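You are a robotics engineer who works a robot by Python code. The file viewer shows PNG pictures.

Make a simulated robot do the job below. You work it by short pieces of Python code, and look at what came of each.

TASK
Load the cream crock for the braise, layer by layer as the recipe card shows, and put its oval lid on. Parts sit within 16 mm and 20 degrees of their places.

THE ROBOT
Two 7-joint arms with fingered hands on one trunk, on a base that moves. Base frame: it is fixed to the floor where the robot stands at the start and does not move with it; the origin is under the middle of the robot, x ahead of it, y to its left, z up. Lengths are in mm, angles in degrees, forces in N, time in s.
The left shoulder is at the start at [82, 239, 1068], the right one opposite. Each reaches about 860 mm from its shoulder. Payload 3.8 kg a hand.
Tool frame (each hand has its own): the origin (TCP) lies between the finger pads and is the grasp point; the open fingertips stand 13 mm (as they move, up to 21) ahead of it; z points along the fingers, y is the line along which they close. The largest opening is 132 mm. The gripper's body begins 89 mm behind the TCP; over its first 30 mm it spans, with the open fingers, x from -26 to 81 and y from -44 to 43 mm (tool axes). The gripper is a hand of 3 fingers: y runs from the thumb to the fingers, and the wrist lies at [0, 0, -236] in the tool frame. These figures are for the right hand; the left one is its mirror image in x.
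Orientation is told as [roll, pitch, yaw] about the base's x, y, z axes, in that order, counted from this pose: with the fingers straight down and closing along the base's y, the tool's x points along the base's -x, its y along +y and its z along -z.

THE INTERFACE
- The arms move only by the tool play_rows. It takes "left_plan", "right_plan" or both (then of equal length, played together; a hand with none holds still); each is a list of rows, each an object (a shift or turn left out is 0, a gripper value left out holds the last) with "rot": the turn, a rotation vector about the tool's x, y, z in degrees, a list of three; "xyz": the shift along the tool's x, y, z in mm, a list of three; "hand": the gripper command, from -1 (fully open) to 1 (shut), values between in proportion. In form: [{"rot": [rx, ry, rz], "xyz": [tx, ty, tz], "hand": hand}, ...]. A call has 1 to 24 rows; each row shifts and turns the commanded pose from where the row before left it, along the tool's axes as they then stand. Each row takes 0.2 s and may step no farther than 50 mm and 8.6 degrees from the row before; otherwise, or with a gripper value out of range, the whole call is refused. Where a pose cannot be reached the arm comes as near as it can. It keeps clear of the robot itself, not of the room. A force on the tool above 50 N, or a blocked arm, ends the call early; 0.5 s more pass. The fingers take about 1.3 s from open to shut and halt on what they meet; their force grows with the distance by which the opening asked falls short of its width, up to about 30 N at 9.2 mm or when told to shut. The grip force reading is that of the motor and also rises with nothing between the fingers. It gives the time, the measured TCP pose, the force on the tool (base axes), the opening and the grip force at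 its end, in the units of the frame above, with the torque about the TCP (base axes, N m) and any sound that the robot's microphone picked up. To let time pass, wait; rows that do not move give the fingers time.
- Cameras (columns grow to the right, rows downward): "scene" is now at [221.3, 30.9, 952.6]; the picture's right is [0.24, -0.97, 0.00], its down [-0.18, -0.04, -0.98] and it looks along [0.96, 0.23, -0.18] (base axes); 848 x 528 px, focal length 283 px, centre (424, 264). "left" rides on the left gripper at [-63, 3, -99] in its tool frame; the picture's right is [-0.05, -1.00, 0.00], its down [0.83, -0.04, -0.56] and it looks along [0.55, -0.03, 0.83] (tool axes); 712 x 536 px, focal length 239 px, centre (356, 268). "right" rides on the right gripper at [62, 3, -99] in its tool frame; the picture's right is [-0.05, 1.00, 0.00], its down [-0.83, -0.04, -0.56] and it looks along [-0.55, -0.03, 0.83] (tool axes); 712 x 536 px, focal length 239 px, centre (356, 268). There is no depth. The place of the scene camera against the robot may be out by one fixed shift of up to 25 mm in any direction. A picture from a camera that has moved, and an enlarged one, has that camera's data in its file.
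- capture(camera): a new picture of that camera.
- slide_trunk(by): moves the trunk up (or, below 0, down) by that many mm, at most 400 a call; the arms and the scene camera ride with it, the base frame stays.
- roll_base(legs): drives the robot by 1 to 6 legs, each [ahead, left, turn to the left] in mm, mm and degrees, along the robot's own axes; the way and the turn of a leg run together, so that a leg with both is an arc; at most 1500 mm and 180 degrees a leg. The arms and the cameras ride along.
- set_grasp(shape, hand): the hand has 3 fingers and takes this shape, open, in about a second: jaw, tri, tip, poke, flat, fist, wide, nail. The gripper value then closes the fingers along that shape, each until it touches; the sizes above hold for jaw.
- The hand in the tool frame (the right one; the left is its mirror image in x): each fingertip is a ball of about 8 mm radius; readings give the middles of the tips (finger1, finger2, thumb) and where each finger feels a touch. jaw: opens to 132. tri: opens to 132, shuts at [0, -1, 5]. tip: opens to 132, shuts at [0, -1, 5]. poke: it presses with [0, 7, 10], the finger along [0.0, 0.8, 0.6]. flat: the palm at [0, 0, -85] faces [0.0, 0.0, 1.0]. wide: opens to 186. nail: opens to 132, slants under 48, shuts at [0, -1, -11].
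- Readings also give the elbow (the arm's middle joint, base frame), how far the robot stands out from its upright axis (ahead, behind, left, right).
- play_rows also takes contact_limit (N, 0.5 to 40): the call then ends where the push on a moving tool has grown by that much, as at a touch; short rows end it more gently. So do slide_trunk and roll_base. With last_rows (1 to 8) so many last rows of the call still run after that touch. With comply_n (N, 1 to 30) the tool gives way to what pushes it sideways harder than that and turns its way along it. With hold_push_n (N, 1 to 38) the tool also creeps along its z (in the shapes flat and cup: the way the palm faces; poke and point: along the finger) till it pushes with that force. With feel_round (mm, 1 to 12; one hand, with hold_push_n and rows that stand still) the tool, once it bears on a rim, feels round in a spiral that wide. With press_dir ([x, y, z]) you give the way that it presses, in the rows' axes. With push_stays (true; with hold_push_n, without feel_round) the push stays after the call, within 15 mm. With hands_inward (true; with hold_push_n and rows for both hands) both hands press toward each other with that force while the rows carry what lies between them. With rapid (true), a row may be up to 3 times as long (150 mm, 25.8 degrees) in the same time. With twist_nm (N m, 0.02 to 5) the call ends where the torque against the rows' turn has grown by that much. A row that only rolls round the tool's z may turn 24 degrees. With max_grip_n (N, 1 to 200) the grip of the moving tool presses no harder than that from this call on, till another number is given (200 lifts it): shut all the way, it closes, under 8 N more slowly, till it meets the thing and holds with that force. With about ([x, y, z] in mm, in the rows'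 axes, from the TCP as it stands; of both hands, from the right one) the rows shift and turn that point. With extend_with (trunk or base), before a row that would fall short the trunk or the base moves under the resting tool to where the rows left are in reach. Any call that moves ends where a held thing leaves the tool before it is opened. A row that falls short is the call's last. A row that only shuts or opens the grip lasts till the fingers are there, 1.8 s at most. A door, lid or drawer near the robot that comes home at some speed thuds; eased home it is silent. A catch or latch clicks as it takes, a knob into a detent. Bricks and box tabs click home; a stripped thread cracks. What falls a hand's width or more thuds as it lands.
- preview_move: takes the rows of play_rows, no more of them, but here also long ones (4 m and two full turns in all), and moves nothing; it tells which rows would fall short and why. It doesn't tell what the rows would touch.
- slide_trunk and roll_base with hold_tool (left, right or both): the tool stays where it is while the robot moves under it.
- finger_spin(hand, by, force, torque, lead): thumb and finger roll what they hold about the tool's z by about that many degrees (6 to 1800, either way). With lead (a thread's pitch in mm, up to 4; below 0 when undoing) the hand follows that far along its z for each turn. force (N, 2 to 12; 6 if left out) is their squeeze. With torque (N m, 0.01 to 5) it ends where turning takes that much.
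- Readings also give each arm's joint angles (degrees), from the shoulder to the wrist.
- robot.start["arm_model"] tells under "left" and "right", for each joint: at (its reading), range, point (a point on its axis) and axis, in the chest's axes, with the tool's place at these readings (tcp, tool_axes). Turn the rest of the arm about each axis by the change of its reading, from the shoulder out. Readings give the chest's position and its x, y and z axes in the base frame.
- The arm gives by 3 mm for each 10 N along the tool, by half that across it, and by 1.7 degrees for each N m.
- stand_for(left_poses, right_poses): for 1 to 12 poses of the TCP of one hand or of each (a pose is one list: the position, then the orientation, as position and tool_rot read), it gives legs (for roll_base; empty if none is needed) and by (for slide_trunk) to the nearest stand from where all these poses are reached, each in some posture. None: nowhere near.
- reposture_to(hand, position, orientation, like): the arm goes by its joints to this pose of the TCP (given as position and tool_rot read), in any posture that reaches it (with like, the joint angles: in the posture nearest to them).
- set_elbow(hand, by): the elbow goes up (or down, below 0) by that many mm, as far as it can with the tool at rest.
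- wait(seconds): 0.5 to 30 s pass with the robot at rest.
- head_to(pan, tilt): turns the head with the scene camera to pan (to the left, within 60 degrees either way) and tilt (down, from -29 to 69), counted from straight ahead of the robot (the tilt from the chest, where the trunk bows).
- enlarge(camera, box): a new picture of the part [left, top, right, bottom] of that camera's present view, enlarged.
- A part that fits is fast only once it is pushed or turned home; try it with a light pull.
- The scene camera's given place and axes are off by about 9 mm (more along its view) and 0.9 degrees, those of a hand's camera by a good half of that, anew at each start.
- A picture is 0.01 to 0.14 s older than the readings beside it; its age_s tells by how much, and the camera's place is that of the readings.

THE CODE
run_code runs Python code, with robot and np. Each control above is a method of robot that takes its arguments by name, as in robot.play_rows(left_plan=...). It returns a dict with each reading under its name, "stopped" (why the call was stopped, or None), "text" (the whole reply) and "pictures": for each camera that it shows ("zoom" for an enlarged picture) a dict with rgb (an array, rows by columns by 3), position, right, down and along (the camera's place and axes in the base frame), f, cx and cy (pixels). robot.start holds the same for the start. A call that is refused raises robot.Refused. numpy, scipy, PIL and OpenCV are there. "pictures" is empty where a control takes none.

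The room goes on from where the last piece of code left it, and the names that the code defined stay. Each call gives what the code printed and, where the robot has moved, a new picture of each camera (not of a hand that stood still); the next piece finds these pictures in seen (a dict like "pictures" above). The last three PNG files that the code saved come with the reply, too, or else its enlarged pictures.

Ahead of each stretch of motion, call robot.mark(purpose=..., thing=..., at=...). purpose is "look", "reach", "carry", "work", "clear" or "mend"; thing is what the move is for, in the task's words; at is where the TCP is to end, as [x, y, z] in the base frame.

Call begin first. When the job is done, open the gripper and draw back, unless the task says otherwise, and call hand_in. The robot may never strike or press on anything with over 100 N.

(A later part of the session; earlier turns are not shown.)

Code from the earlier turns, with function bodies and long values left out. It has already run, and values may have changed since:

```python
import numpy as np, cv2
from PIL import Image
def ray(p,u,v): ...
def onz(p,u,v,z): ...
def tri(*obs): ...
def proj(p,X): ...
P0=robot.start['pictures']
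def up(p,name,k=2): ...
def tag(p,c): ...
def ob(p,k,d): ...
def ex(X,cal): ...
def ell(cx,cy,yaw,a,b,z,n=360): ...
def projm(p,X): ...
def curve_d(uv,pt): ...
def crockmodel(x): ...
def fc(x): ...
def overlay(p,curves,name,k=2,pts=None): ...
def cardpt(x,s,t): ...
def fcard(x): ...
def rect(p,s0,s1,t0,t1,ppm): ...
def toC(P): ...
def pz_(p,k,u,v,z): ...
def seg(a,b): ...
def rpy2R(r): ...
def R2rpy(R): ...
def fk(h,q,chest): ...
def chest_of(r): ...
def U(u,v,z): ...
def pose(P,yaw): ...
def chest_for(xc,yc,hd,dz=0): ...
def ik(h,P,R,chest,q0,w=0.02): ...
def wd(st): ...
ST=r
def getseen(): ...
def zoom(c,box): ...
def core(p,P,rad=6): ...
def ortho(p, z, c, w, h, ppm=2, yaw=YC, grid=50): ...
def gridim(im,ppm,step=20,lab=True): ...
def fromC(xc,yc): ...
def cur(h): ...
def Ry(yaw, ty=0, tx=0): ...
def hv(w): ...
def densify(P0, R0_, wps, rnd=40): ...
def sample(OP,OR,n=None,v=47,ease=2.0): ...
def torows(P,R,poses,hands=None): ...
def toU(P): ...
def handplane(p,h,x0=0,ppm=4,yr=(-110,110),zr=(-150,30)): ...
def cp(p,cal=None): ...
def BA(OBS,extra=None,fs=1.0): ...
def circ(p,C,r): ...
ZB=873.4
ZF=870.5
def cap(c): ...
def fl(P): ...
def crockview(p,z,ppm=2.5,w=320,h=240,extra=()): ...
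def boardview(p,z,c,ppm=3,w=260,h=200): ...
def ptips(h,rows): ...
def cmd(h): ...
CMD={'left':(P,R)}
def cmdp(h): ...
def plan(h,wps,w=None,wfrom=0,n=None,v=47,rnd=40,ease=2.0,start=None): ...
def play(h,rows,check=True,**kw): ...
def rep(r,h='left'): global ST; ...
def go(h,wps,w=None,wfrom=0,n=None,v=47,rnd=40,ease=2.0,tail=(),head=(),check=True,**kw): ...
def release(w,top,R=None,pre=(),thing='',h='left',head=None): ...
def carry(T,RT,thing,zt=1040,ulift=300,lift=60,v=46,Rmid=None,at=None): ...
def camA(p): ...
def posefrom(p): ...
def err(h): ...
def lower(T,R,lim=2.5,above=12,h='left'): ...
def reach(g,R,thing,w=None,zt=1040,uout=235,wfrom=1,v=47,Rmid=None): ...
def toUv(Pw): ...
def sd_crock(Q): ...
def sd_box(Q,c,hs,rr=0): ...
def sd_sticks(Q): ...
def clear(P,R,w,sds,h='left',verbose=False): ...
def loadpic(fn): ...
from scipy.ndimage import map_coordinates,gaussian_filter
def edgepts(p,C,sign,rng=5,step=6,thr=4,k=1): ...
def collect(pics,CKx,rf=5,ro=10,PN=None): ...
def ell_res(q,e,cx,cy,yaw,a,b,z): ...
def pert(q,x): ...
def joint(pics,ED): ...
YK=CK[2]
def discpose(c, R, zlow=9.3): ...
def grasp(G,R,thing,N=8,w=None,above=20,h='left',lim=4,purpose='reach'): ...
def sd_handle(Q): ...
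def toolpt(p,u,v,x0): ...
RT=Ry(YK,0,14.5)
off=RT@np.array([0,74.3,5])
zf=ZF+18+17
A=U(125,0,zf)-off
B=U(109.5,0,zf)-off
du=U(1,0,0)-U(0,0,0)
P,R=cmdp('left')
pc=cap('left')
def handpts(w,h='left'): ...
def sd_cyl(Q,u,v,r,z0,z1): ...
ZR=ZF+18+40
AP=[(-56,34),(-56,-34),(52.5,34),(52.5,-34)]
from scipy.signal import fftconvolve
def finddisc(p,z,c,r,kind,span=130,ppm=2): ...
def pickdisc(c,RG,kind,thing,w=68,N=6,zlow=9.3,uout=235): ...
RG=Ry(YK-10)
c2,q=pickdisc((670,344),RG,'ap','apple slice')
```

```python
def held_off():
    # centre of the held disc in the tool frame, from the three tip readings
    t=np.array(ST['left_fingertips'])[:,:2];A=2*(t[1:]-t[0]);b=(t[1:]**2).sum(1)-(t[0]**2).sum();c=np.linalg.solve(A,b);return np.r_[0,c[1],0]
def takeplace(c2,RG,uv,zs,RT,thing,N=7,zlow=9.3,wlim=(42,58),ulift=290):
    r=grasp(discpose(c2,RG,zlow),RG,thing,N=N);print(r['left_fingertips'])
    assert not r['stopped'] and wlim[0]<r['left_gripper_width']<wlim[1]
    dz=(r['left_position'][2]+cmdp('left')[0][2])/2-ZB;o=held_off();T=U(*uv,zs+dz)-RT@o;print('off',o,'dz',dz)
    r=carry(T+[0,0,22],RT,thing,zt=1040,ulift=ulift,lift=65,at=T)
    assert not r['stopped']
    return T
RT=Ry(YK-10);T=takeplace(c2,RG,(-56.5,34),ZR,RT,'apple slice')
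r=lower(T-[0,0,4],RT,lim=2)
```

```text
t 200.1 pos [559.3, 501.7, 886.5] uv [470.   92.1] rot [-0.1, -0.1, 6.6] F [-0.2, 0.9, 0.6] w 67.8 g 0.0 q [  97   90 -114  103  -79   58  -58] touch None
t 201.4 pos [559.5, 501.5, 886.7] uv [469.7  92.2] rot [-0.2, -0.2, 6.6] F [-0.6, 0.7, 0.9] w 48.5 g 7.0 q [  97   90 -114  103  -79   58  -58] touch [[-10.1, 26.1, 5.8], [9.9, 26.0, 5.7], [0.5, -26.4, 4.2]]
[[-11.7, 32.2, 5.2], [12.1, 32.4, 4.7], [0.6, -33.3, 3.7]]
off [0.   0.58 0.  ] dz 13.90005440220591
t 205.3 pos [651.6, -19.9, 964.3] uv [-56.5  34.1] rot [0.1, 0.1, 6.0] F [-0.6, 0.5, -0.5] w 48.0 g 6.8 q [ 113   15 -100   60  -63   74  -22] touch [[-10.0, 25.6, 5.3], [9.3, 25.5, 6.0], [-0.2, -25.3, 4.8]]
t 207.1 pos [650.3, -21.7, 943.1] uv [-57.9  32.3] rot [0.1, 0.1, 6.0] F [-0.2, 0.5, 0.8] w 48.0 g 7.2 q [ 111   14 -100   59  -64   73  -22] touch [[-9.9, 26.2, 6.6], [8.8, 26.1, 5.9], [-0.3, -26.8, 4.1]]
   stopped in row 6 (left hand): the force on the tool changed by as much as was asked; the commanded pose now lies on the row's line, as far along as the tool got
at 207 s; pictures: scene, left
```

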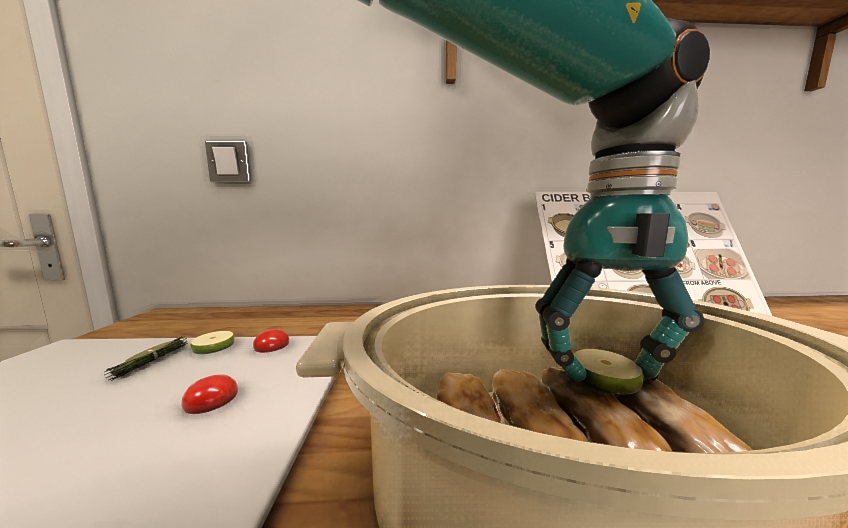

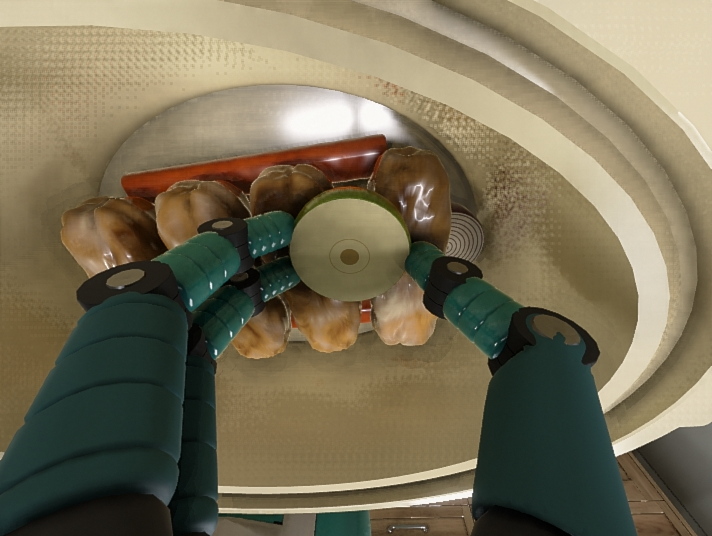

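```python
ZR=929.3
def letgo(w,thing,Rn=None,zv=ZR+16,to=None):
    P,R=cmdp('left');u,v=toU(P)
    release(w,U(u*0.8+15,v*0.6,1030) if to is None else to,R=Rn,pre=[(P+[0,0,38],R)],thing=thing)
    pc=cap('left');Image.fromarray(crockview(pc,zv,2,260,190)).save('a.png');return pc
pc=letgo(61,'apple slice')
c,q,_=finddisc(pc,ZR+16,U(-56,34,0),27,'ap',80);print('placed',toU(c),q)
RG=Ry(YK+10);c2,q=pickdisc((513,205),RG,'ap','apple slice');assert q>0.7
T=takeplace(c2,RG,(-56,-34),ZR,RG,'apple slice')
r=lower(T-[0,0,1.5],RG,lim=2)
```

```text
t 209.2 pos [631.8, 0.9, 1032.0] uv [-31.   20.9] rot [0.0, 0.0, 6.0] F [-0.3, -1.0, 0.0] w 60.5 g 0.1 q [119  23 -96  69 -61  78 -19] touch None
placed [-56.77  34.73] 0.69
t 212.1 pos [444.4, 324.2, 926.3] uv [331.9 -68.1] rot [-0.2, 0.0, 26.3] F [-0.3, -0.8, -0.1] w 67.7 g 0.0 q [ 110   85 -116  140  -92   61    9] touch None
found [512.2 206.2] 0.87
t 214.2 pos [444.9, 327.1, 886.8] uv [334.6 -66.8] rot [-0.2, -0.1, 26.3] F [-0.4, 0.1, 0.6] w 67.9 g 0.0 q [ 107   82 -120  139 -100   56   12] touch [None, [11.7, 42.8, 14.2], None]
t 215.5 pos [444.9, 327.0, 887.0] uv [334.5 -66.8] rot [-0.2, -0.1, 26.3] F [0.2, 0.1, 1.2] w 48.0 g 6.6 q [ 107   82 -120  139 -100   56   12] touch [[-10.1, 27.7, 6.6], [10.1, 27.4, 5.6], [0.2, -26.1, 4.8]]
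[[-11.3, 31.5, 5.1], [12.7, 32.3, 4.0], [0.0, -33.2, 3.7]]
off [0.   0.44 0.  ] dz 14.050129136222836
t 218.8 pos [585.3, -39.8, 964.3] uv [-57.  -35.2] rot [-0.1, 0.0, 26.2] F [0.4, 0.6, -1.2] w 47.8 g 7.2 q [ 117   16 -100   75  -63   69   11] touch [[-9.9, 26.2, 6.6], [10.1, 27.2, 5.3], [-0.2, -25.7, 4.7]]
t 220.8 pos [586.1, -40.1, 942.1] uv [-57.5 -34.5] rot [-0.1, 0.0, 26.4] F [-0.3, -0.3, 0.7] w 47.8 g 7.3 q [ 116   15 -103   75  -63   66   10] touch [[-9.2, 26.1, 5.7], [9.8, 26.7, 6.3], [-0.7, -26.2, 5.4]]
   stopped in row 6 (left hand): the force on the tool changed by as much as was asked; the commanded pose now lies on the row's line, as far along as the tool got
at 221 s; pictures: scene, left, a.png, b.png
```

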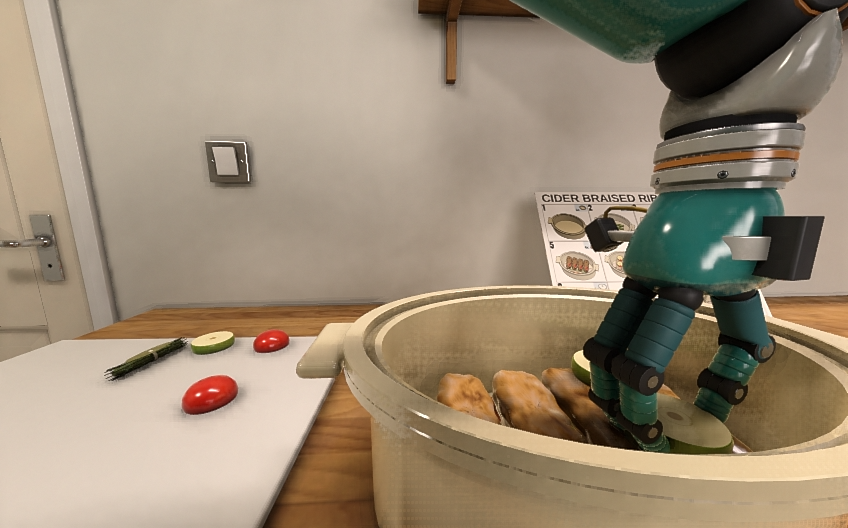

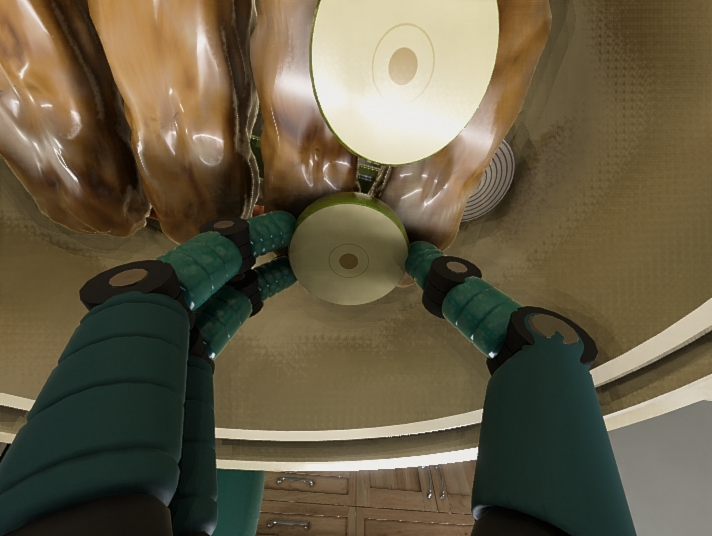

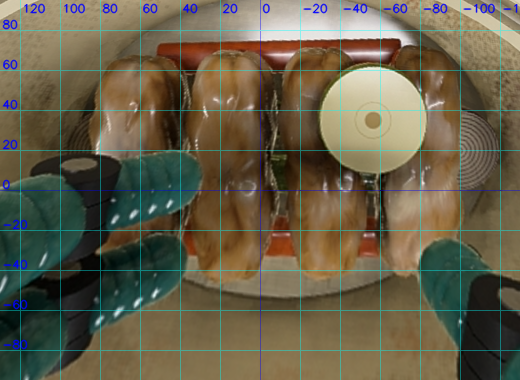

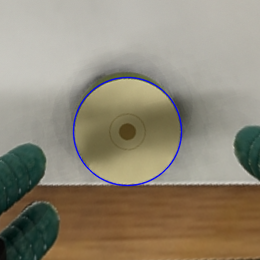

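```python
pc=letgo(61,'apple slice')
c,q,_=finddisc(pc,ZR+16,U(-56,-34,0),27,'ap',80);print('placed',toU(c),q)
RG=Ry(YK+15);c2,q=pickdisc((527,527),RG,'ap','apple slice',w=66)
if q>0.7:
    T=takeplace(c2,RG,(51,34),ZR-1,RG,'apple slice',zlow=9.8)
    r=lower(T-[0,0,1.5],RG,lim=2)
```

```text
t 223.1 pos [591.5, -8.7, 1030.3] uv [-28.9 -20.5] rot [-0.2, 0.0, 26.4] F [0.1, 0.2, -0.8] w 61.1 g 0.0 q [122  24 -98  78 -59  74   8] touch None
placed [-56.24 -34.26] 0.78
t 227.0 pos [377.2, 638.9, 927.8] uv [652.8 -44.1] rot [0.0, 0.2, 31.5] F [0.3, -0.1, -0.4] w 65.3 g 0.1 q [ 110  130 -124  112  -86   72  -59] touch None
found [526.7 525.2] 0.9
t 229.1 pos [377.2, 639.7, 889.5] uv [653.6 -43.9] rot [0.1, 0.2, 31.5] F [0.5, 0.0, -0.1] w 65.3 g 0.0 q [ 100  126 -124  112  -84   60  -59] touch None
t 230.5 pos [377.3, 639.5, 890.0] uv [653.4 -43.8] rot [0.0, 0.1, 31.5] F [0.1, 0.3, -0.2] w 48.2 g 6.9 q [ 100  126 -124  112  -84   60  -59] touch [[-9.0, 27.0, 5.8], [8.7, 26.0, 6.6], [-0.6, -25.5, 4.7]]
[[-12.1, 32.6, 4.9], [11.7, 31.7, 4.9], [-0.3, -31.9, 3.6]]
off [0.   1.23 0.  ] dz 15.800256906688787
t 234.6 pos [620.2, 80.1, 967.6] uv [48.3 32. ] rot [0.1, 0.2, 31.5] F [0.3, 0.5, -0.4] w 48.0 g 7.0 q [111  36 -97  87 -71  72  10] touch [[-9.6, 26.9, 6.1], [8.3, 25.7, 5.1], [-1.6, -25.5, 5.5]]
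t 236.5 pos [623.1, 80.9, 945.2] uv [48.2 35. ] rot [0.1, 0.2, 31.5] F [0.7, 0.1, 0.6] w 48.0 g 7.0 q [109  34 -98  87 -73  70  11] touch [[-9.8, 27.4, 6.0], [9.6, 25.8, 5.5], [-1.3, -26.7, 4.5]]
   stopped in row 6 (left hand): the force on the tool changed by as much as was asked; the commanded pose now lies on the row's line, as far along as the tool got
at 237 s; pictures: scene, left, a.png, b.png
```

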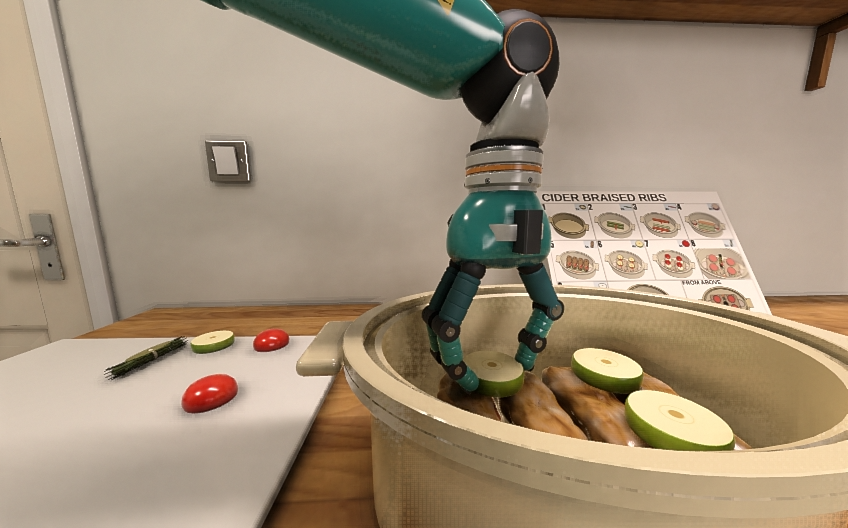

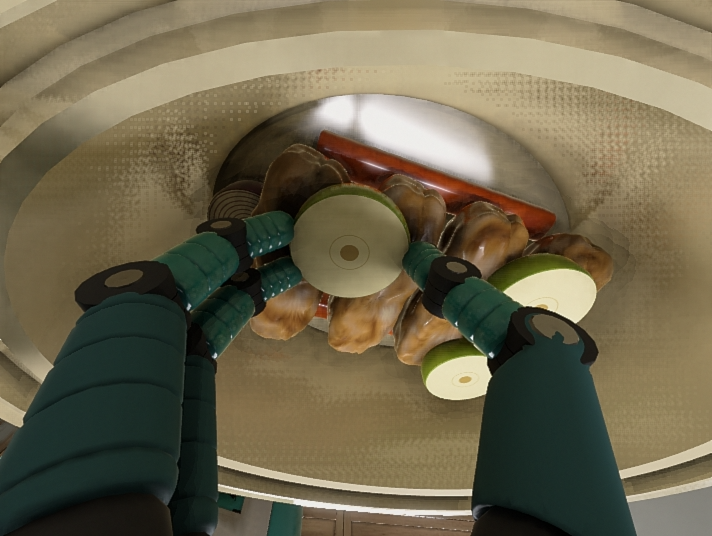

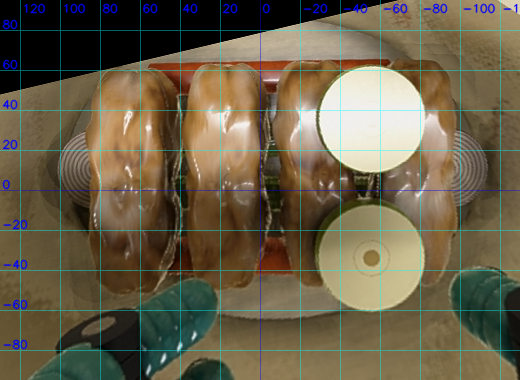

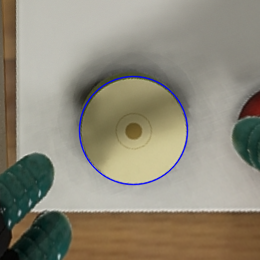

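```python
pc=letgo(61,'apple slice')
c,q,_=finddisc(pc,ZR+16,U(51,34,0),27,'ap',80);print('placed',toU(c),q)
RG=Ry(-40);c2,q=pickdisc((819,318),RG,'ap','apple slice',w=66)
if q>0.7:
    RT=Ry(YK-20);T=takeplace(c2,RG,(52,-34),ZR,RT,'apple slice',zlow=9.6)
    r=lower(T-[0,0,1.5],RT,lim=2)
```

```text
t 238.6 pos [607.9, 80.9, 1028.3] uv [52.5 20.5] rot [0.0, 0.1, 31.5] F [0.0, 0.7, 0.6] w 60.2 g 0.1 q [115  39 -94  89 -67  77  11] touch None
placed [50.15 37.22] 0.71
t 241.9 pos [714.0, 511.1, 927.3] uv [435.5 243.2] rot [0.2, 0.2, -40.0] F [-0.2, 0.3, -0.3] w 65.5 g 0.2 q [  88   67  -92   58  -73   77 -122] touch None
found [817.8 314.2] 0.73
t 243.8 pos [713.2, 507.1, 889.4] uv [431.9 241.3] rot [0.2, 0.1, -40.1] F [-0.4, -0.9, 0.5] w 65.5 g 0.1 q [  85   65  -92   57  -74   73 -122] touch None
t 245.1 pos [713.1, 507.4, 889.7] uv [432.2 241.3] rot [0.3, 0.2, -39.9] F [-0.8, -0.2, -0.2] w 48.9 g 6.4 q [  85   65  -92   57  -74   73 -122] touch [[-9.3, 26.5, 5.3], [10.0, 27.1, 5.2], [1.0, -24.7, 5.1]]
[[-12.1, 31.6, 4.9], [12.2, 32.1, 4.7], [0.2, -32.9, 3.1]]
off [0.   0.62 0.  ] dz 15.549722018797752
t 248.6 pos [555.4, 65.1, 968.1] uv [ 52.1 -34.4] rot [-0.2, 0.0, -3.7] F [0.1, -0.7, -0.7] w 47.7 g 7.1 q [111  37 -94 101 -75  72 -11] touch [[-8.9, 25.7, 6.0], [9.1, 26.6, 5.4], [0.3, -25.8, 4.5]]
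t 250.7 pos [555.4, 64.5, 945.5] uv [ 51.5 -34.5] rot [-0.2, 0.0, -3.7] F [0.0, 0.1, 1.1] w 47.7 g 7.2 q [110  36 -96 101 -77  69 -11] touch [[-8.2, 25.9, 6.3], [8.7, 26.5, 5.7], [1.1, -25.7, 5.5]]
   stopped in row 6 (left hand): the force on the tool changed by as much as was asked; the commanded pose now lies on the row's line, as far along as the tool got
at 251 s; pictures: scene, left, a.png, b.png
```

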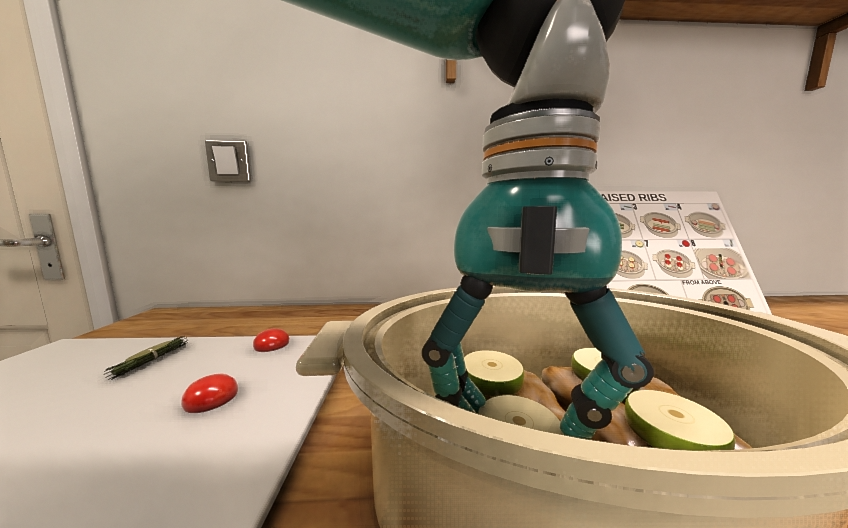

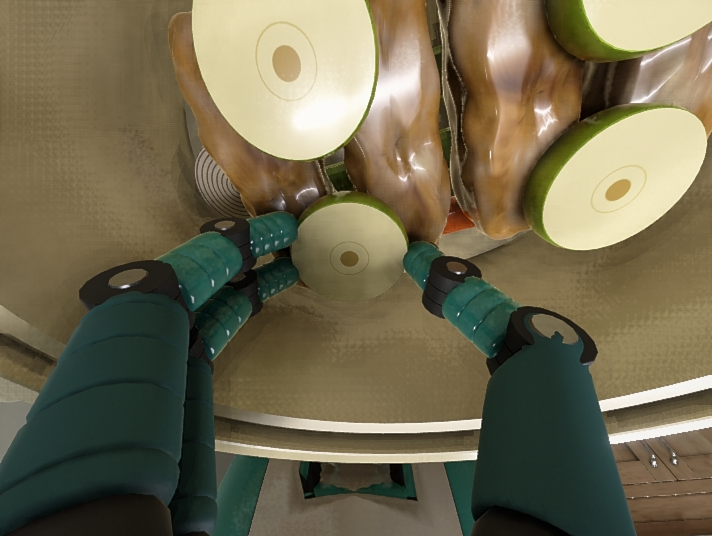

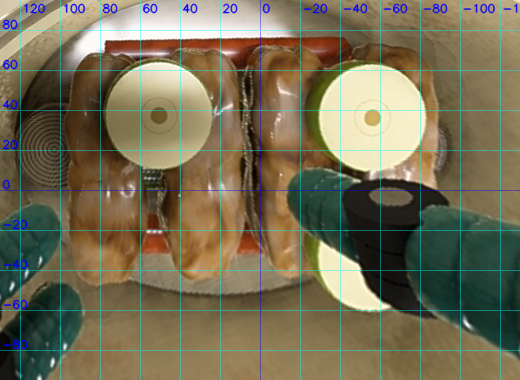

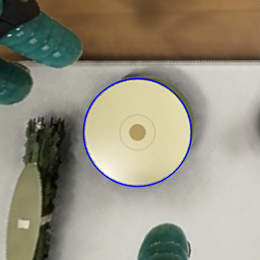

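```python
pc=letgo(61,'apple slice',to=U(45,-10,1030))
APm=[]
for u,v in AP:
    c,q,_=finddisc(pc,ZR+16,U(u,v,0),27,'ap',76);print('apple',toU(c).round(1),q);APm.append(toU(c))
RG=Ry(YK-10);c2,q=pickdisc((688,224),RG,'tom','tomato half',w=62,zlow=8.6)
zt=zoom('scene',[160,355,270,424]);Image.fromarray(zt['rgb']).save('c.png')
p0=P0['scene'];print(proj(cp(p0),np.r_[fromC(688,224),ZB]))
```

```text
t 252.9 pos [583.2, 66.8, 1030.0] uv [45.9 -7.2] rot [-0.2, 0.1, -3.7] F [-0.5, 0.0, 0.7] w 60.6 g 0.1 q [115  38 -90  94 -69  78 -18] touch None
apple [-54.3  34.8] 0.21
apple [-54.2 -34.7] 0.78
apple [50.7 36.2] 0.4
apple [ 53.8 -34.7] 0.83
t 255.3 pos [613.8, 392.5, 928.0] uv [349.9 113.7] rot [0.1, 0.1, 6.4] F [0.5, 0.0, 0.2] w 60.9 g 0.0 q [  97   77 -100  101  -79   69  -44] touch None
found [683.8 225.8] 0.74
[268.33 255.24]
at 255 s; pictures: scene, left, a.png, b.png, c.png
```

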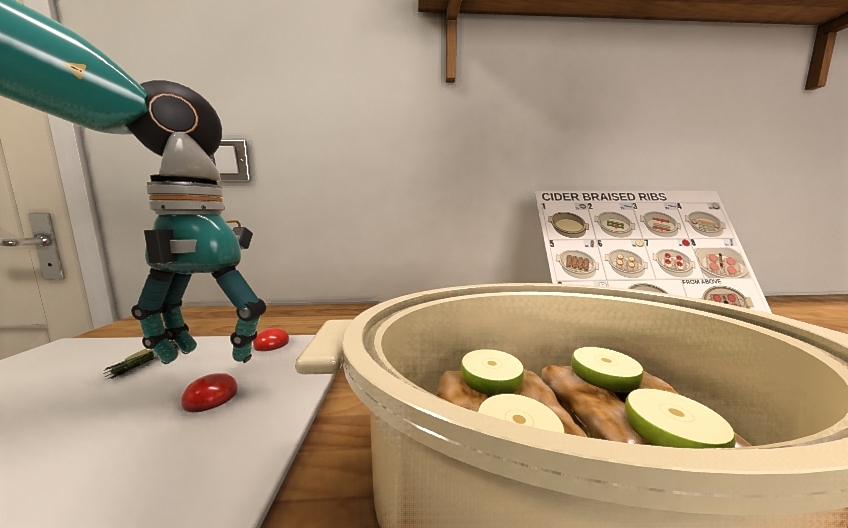

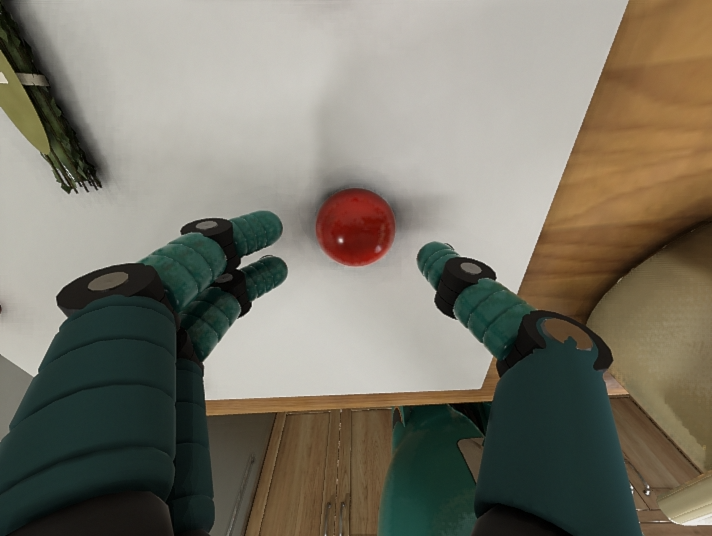

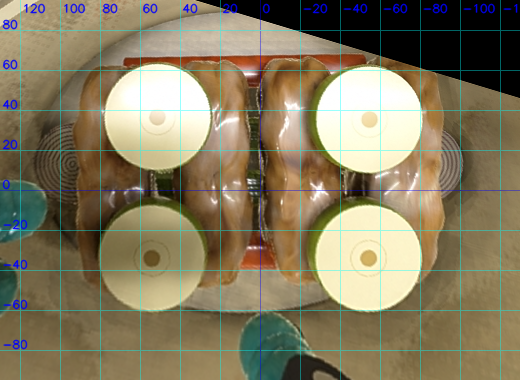

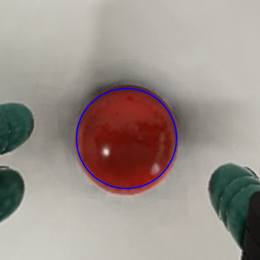

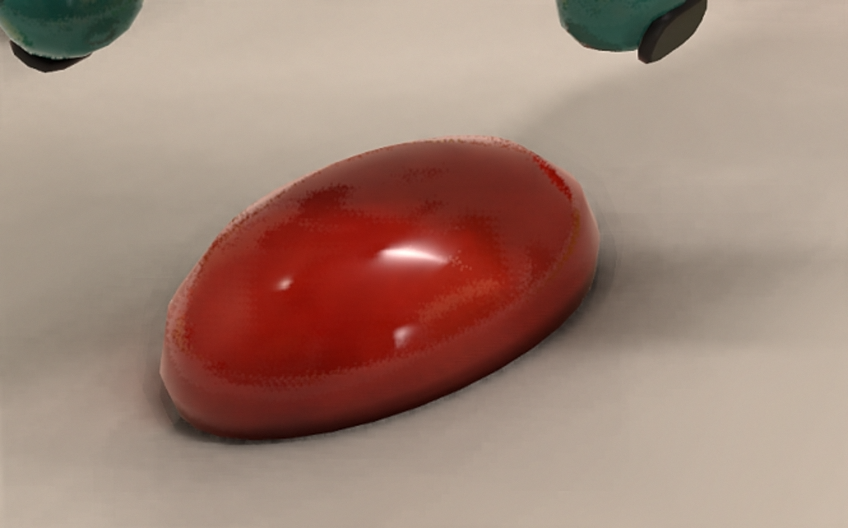

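```python
APm=[(-54.7,35.3),(-54.3,-34.5),(51.5,36.0),(53.8,-34.5)]
def lowgrasp(c2,RG,thing,N=6):
    G=discpose(c2,RG,8.0);robot.mark(purpose='reach',thing=thing,at=fl(G))
    rows=plan('left',[(G+[0,0,20],RG),(G+[0,0,4],RG)],v=10,rnd=6,ease=1)+[dict(xyz=[0,0,2])]*3
    r=play('left',rows,contact_limit=1.5)
    assert r['left_position'][2]<ZB+16
    r=play('left',[dict(hand=1.0)],check=False,max_grip_n=N);print(r['left_fingertips']);return r
r=lowgrasp(fromC(684.5,225.8),RG,'tomato half')
```

```text
t 258.2 pos [607.3, 389.9, 885.1] uv [349.2 106.7] rot [0.2, 0.0, 6.4] F [-0.1, 0.1, 0.1] w 61.2 g 0.0 q [  92   76 -100  102  -83   64  -42] touch None
   stopped in row 8 (left hand): the force on the tool changed by as much as was asked; the commanded pose now lies on the row's line, as far along as the tool got
t 259.3 pos [607.3, 390.0, 885.6] uv [349.3 106.8] rot [0.1, 0.0, 6.5] F [-0.2, -0.4, 0.8] w 43.6 g 5.3 q [  92   76 -100  102  -83   64  -42] touch [[-10.0, 27.3, 12.2], [8.7, 25.7, 7.8], [0.7, -23.8, 7.7]]
[[-12.3, 29.2, 5.2], [12.1, 29.6, 5.0], [-0.1, -31.6, 4.0]]
at 259 s; pictures: scene, left
```

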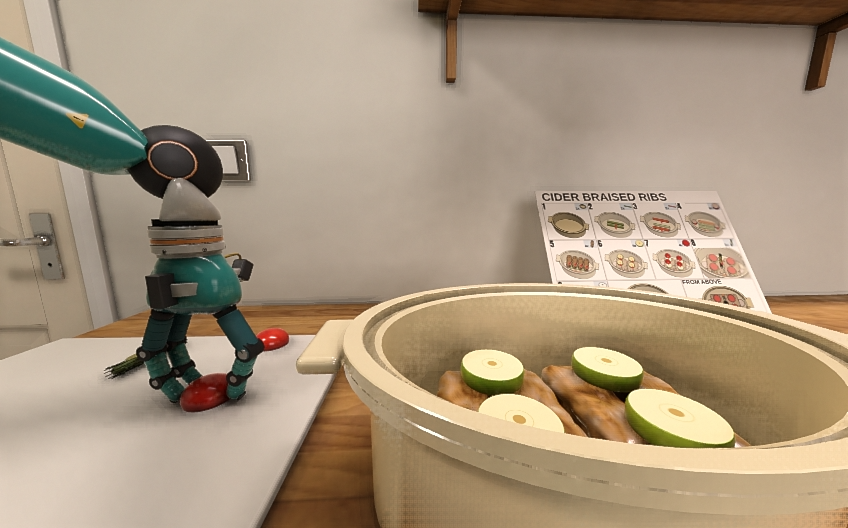

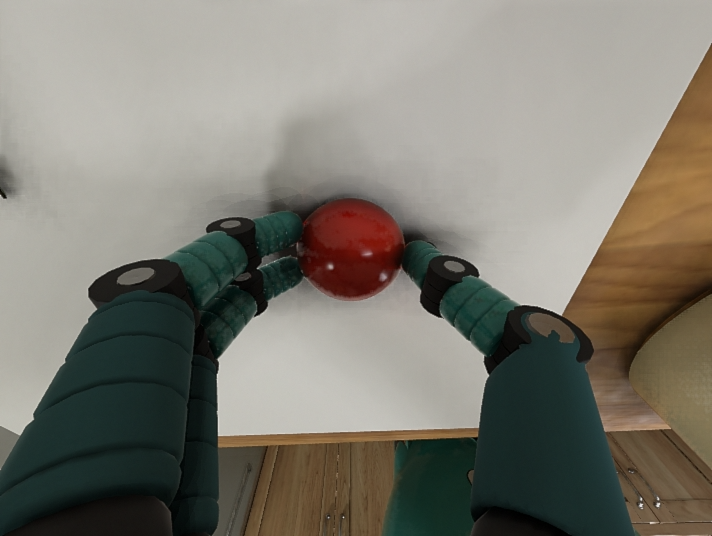

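```python
robot.mark(purpose="carry",thing="tomato half",at=fl(U(*APm[0],ZR+16+13)))
P,R=cmdp('left');r=go('left',[(P+[0,0,18],R)],v=7);print(r['left_fingertips'])
```

```text
t 260.8 pos [606.6, 389.9, 905.3] uv [349.4 106.1] rot [0.1, 0.0, 6.4] F [0.3, 0.7, 1.0] w 20.2 g 0.0 q [  94   77 -100  102  -82   66  -42] touch [[-8.0, 19.0, 14.4], None, [-0.2, -15.3, 11.7]]
   stopped in row 4 (left hand): the held thing left the tool; the commanded pose is now the measured one
[[-11.7, 20.3, 6.3], [12.7, 22.6, 7.1], [0.2, -18.1, 4.7]]
at 261 s; pictures: scene, left
```

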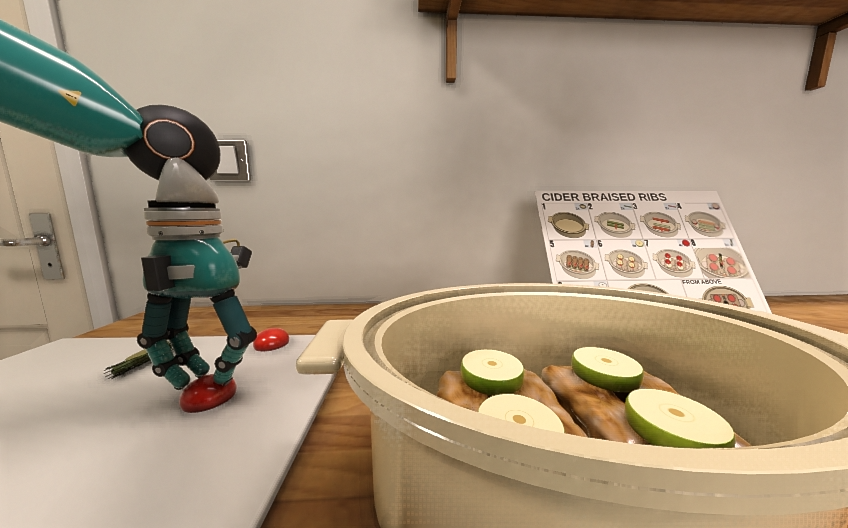

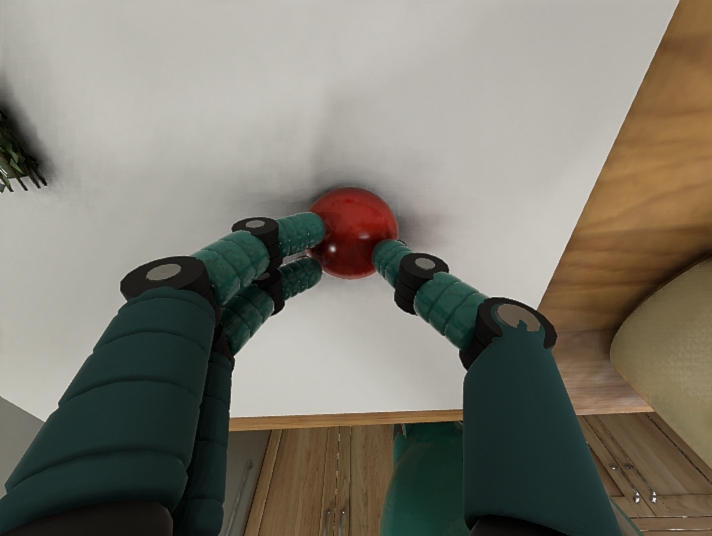

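```python
robot.mark(purpose="mend",thing="tomato half",at=fl(np.r_[fromC(684.5,225.8),ZB+13]))
CMD['left']=None;P,R=cmdp('left')
r=play('left',[dict(xyz=[0,0,-8],hand=hv(60)),dict(xyz=[0,0,-8])],check=False)
r=rep(robot.set_grasp(shape='nail',hand='left'));print(r['left_fingertips'])
r=play('left',[dict(hand=hv(60))],check=False);print(r['left_fingertips'])
zh=zoom('scene',[110,270,300,430])
a=handplane(zh,'left',0,5,(-80,80),(-80,50));Image.fromarray(np.clip(a.astype(float)*1.3,0,255).astype(np.uint8)).save('a.png')
zl=zoom('left',[200,160,510,350]);Image.fromarray(zl['rgb']).save('b.png')
```

```text
t 261.6 pos [604.3, 389.1, 919.8] uv [349.3 103.6] rot [0.1, 0.0, 6.5] F [-1.3, -0.2, -0.3] w 60.5 g 0.0 q [ 95  78 -99 103 -81  68 -42] touch None
t 262.5 pos [604.4, 389.1, 919.5] uv [349.2 103.7] rot [0.1, 0.0, 6.5] F [0.8, 0.1, 0.0] w 124.4 g 0.0 q [ 95  78 -99 103 -81  68 -42] touch None
[[-11.6, 72.6, 4.8], [12.5, 73.2, 5.1], [0.1, -74.8, 3.7]]
t 264.5 pos [604.4, 389.1, 919.5] uv [349.2 103.7] rot [0.1, 0.0, 6.5] F [-0.8, 0.7, -0.1] w 60.9 g 0.0 q [ 95  78 -99 103 -81  68 -42] touch None
[[-11.7, 35.9, -3.3], [12.2, 36.1, -3.2], [0.0, -37.8, -1.2]]
at 264 s; pictures: scene, left, a.png, b.png
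```

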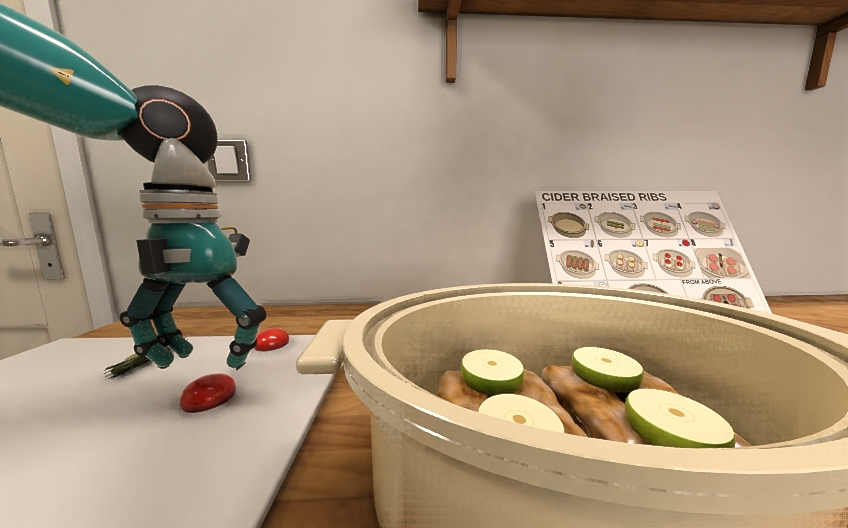

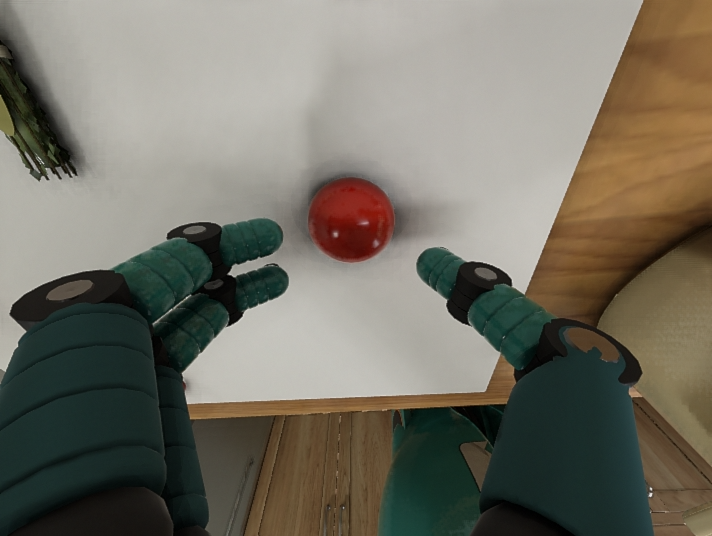

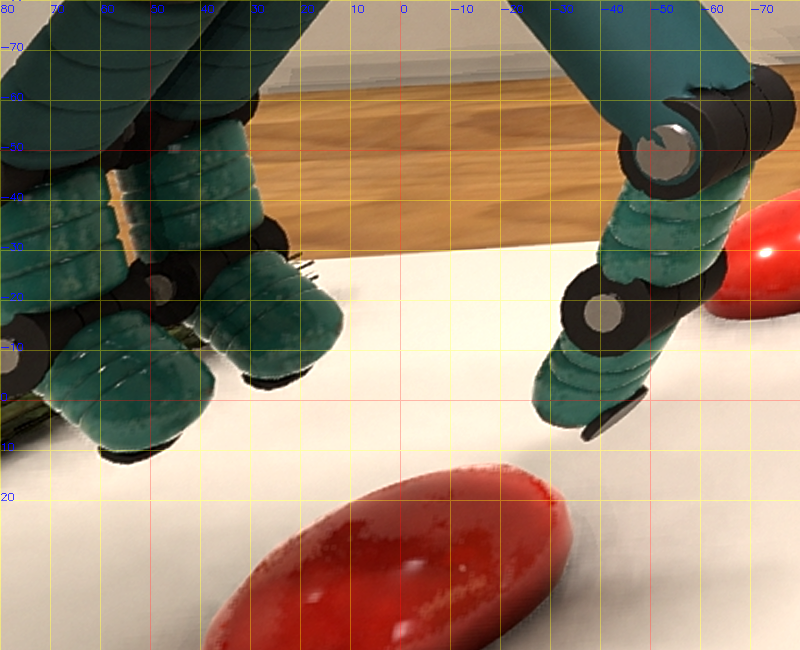

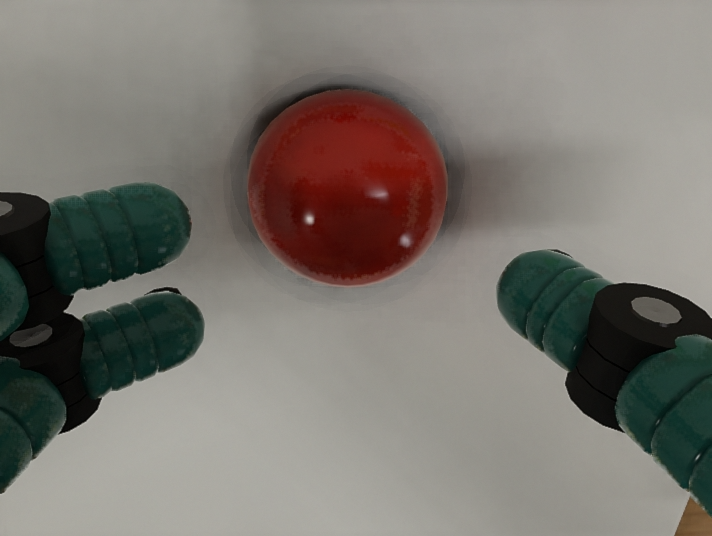

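```python
c2,q,im=finddisc(cap('left'),ZB+5,fromC(684.5,225.8),25,'tom');print(toC(c2),q)
RN=Ry(YK-10,0,2);CMD['left']=None
G=np.r_[c2,ZB+7+4]-RN@np.array([0,-0.9,0])
r=go('left',[(G+[0,0,15],RN),(G,RN)],v=10,rnd=5,ease=1,contact_limit=2)
r=play('left',[dict()]*5,check=False,hold_push_n=3);print(r['left_fingertips'])
r=play('left',[dict(hand=1.0)]+[dict()]*3,check=False,hold_push_n=3,max_grip_n=5);print(r['left_fingertips'])
zh=zoom('scene',[130,320,300,426]);Image.fromarray(zh['rgb']).save('a.png')
```

```text
[683.25 226.05] 0.82
t 266.3 pos [602.3, 391.1, 884.3] uv [351.7 102.3] rot [-2.1, -0.1, 6.5] F [-1.0, -0.2, -0.2] w 59.3 g 0.1 q [ 91  77 -99 102 -82  63 -43] touch None
t 267.4 pos [604.1, 391.1, 879.2] uv [351.2 104. ] rot [-2.1, -0.2, 6.4] F [-0.1, 0.1, 3.3] w 59.3 g 0.1 q [ 90  77 -99 102 -82  62 -43] touch [[-10.2, 36.0, 5.5], [13.2, 36.7, 5.6], None]
[[-12.2, 36.7, -3.3], [12.2, 36.7, -2.6], [-0.5, -39.1, -3.4]]
t 269.4 pos [604.1, 391.0, 878.8] uv [351.1 104. ] rot [-2.2, -0.3, 6.4] F [-0.3, -1.3, 3.6] w 36.8 g 4.8 q [ 90  77 -99 102 -82  62 -43] touch [[-7.4, 21.0, -3.7], [7.0, 20.1, -2.3], [0.9, -25.4, -2.5]]
[[-11.9, 25.8, -10.9], [11.7, 24.2, -10.9], [0.1, -30.0, -11.4]]
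at 269 s; pictures: scene, left, a.png
```

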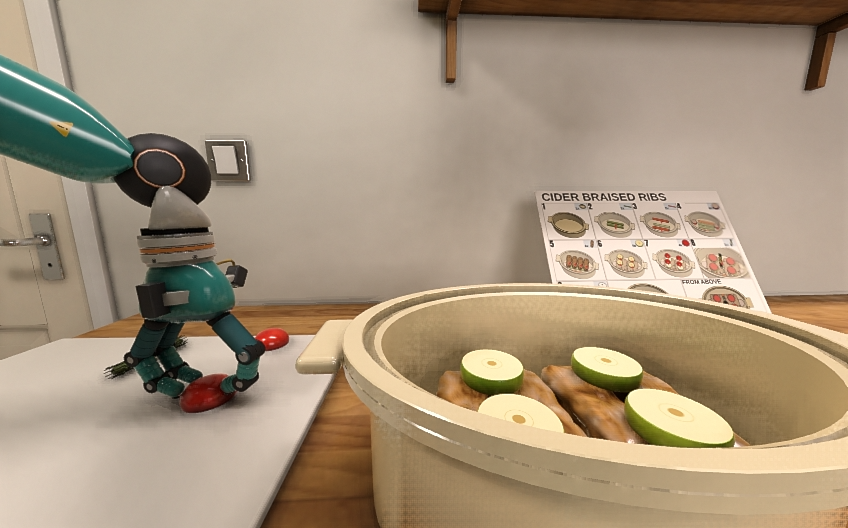

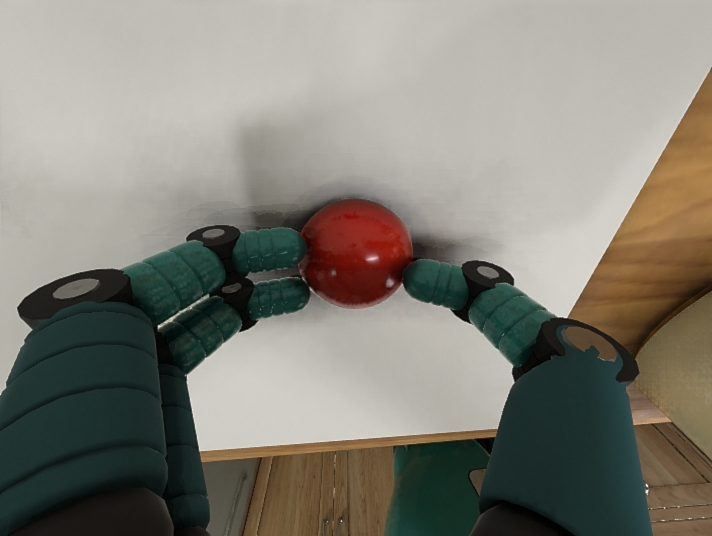

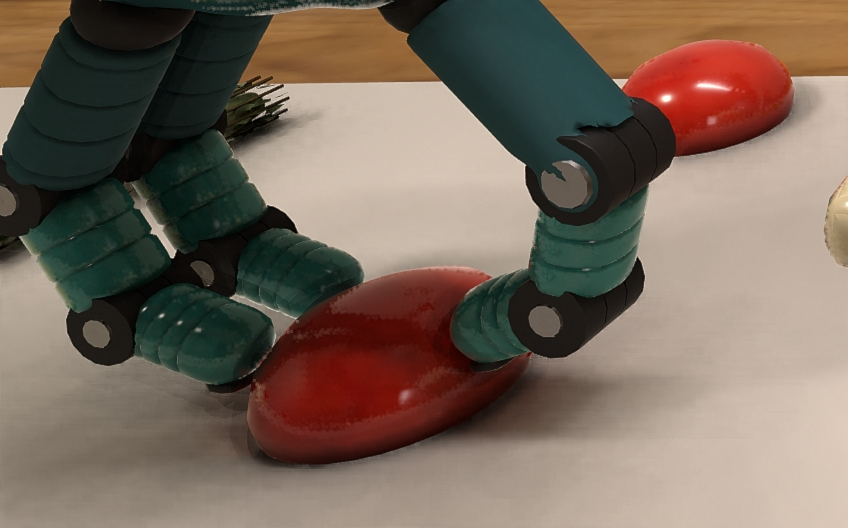

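```python
CMD['left']=None
r=play('left',[dict(hand=hv(48.5)),dict(xyz=[-0.5,-2,0]),dict(xyz=[0,0,3])],check=False);print(r['left_fingertips'])
r=play('left',[dict()]*6,check=False,hold_push_n=3);print(r['left_fingertips'])
zh=zoom('scene',[130,320,300,426]);Image.fromarray(zh['rgb']).save('a.png')
```

```text
t 271.0 pos [602.4, 388.4, 873.8] uv [349.1 101.6] rot [-2.1, 0.0, 6.5] F [0.5, -0.4, -0.5] w 48.4 g 0.0 q [ 90  76 -99 102 -83  62 -42] touch None
[[-12.4, 32.2, -11.0], [11.9, 32.8, -11.8], [-0.1, -32.9, -10.9]]
t 272.4 pos [604.3, 389.1, 871.1] uv [349.3 103.6] rot [-1.9, -0.2, 6.5] F [-1.2, 0.8, 4.6] w 48.6 g 0.2 q [ 89  76 -99 102 -83  62 -42] touch [[-10.0, 27.9, -2.5], [13.2, 28.3, -3.4], None]
[[-12.4, 32.2, -11.0], [11.9, 32.8, -11.8], [-0.1, -32.9, -10.9]]
at 272 s; pictures: scene, left, a.png
```

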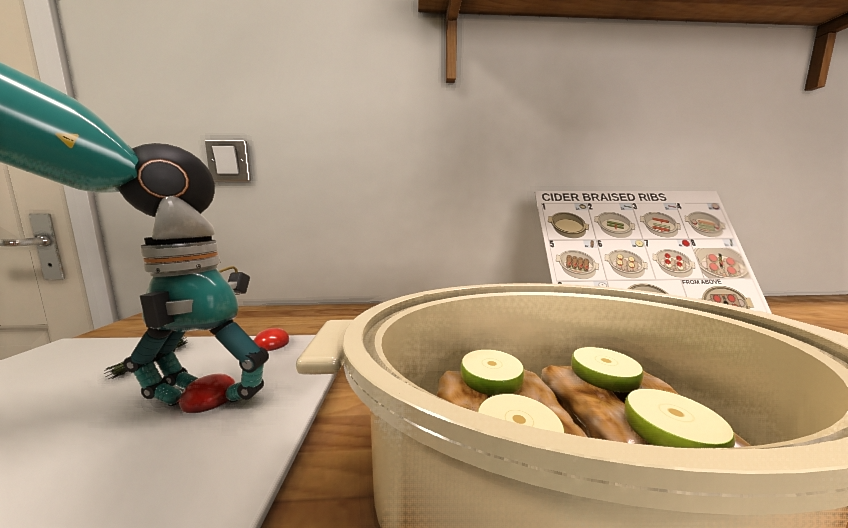

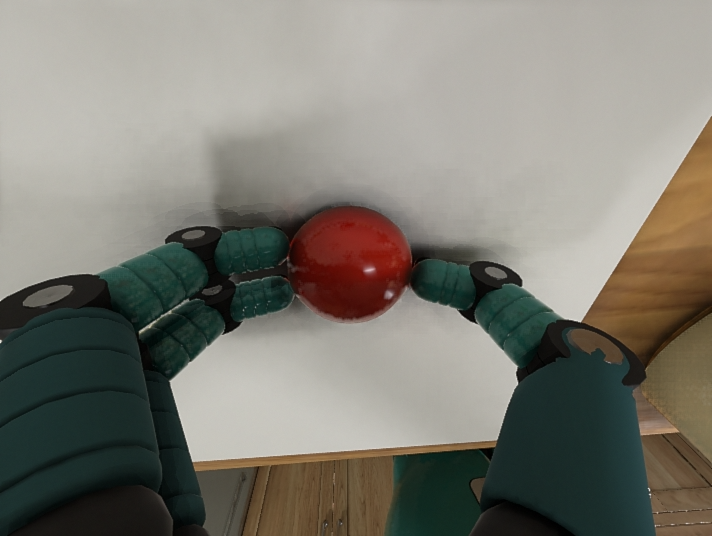

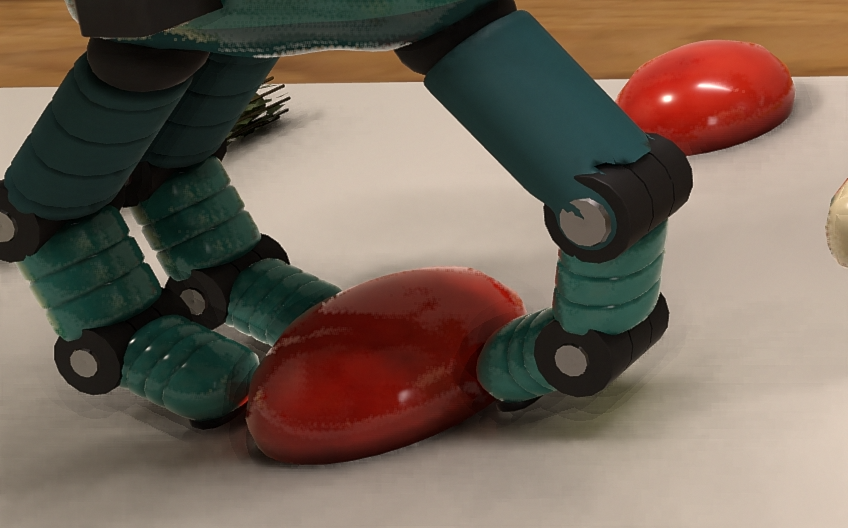

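```python
r=play('left',[dict(rot=[-1,0,0]),dict(rot=[-1,0,0]),dict(),dict()],check=False,hold_push_n=3);print(r['left_fingertips'])
r=play('left',[dict(hand=1.0)]+[dict()]*3,check=False,hold_push_n=3,max_grip_n=9);print(r['left_fingertips'])
zh=zoom('scene',[130,320,300,426]);Image.fromarray(zh['rgb']).save('a.png')
```

```text
t 273.4 pos [604.0, 388.1, 870.1] uv [348.4 103.1] rot [0.1, -0.1, 6.2] F [0.7, -0.2, 2.9] w 49.6 g 0.1 q [  90   75 -100  102  -85   63  -40] touch [[-11.4, 29.5, -0.9], [12.4, 29.1, -0.4], None]
[[-12.6, 32.7, -10.1], [12.7, 32.0, -9.8], [-0.1, -32.9, -10.9]]
t 275.2 pos [603.9, 389.3, 868.9] uv [349.6 103.3] rot [0.0, 0.0, 6.3] F [1.4, 0.3, 3.4] w 42.8 g 5.0 q [  90   75 -100  102  -85   63  -40] touch [[-10.2, 24.8, -7.4], [10.1, 24.1, -7.0], [0.3, -24.2, -9.1]]
[[-12.7, 31.8, -11.3], [11.9, 30.7, -10.5], [-0.6, -29.7, -12.7]]
at 275 s; pictures: scene, left, a.png
```

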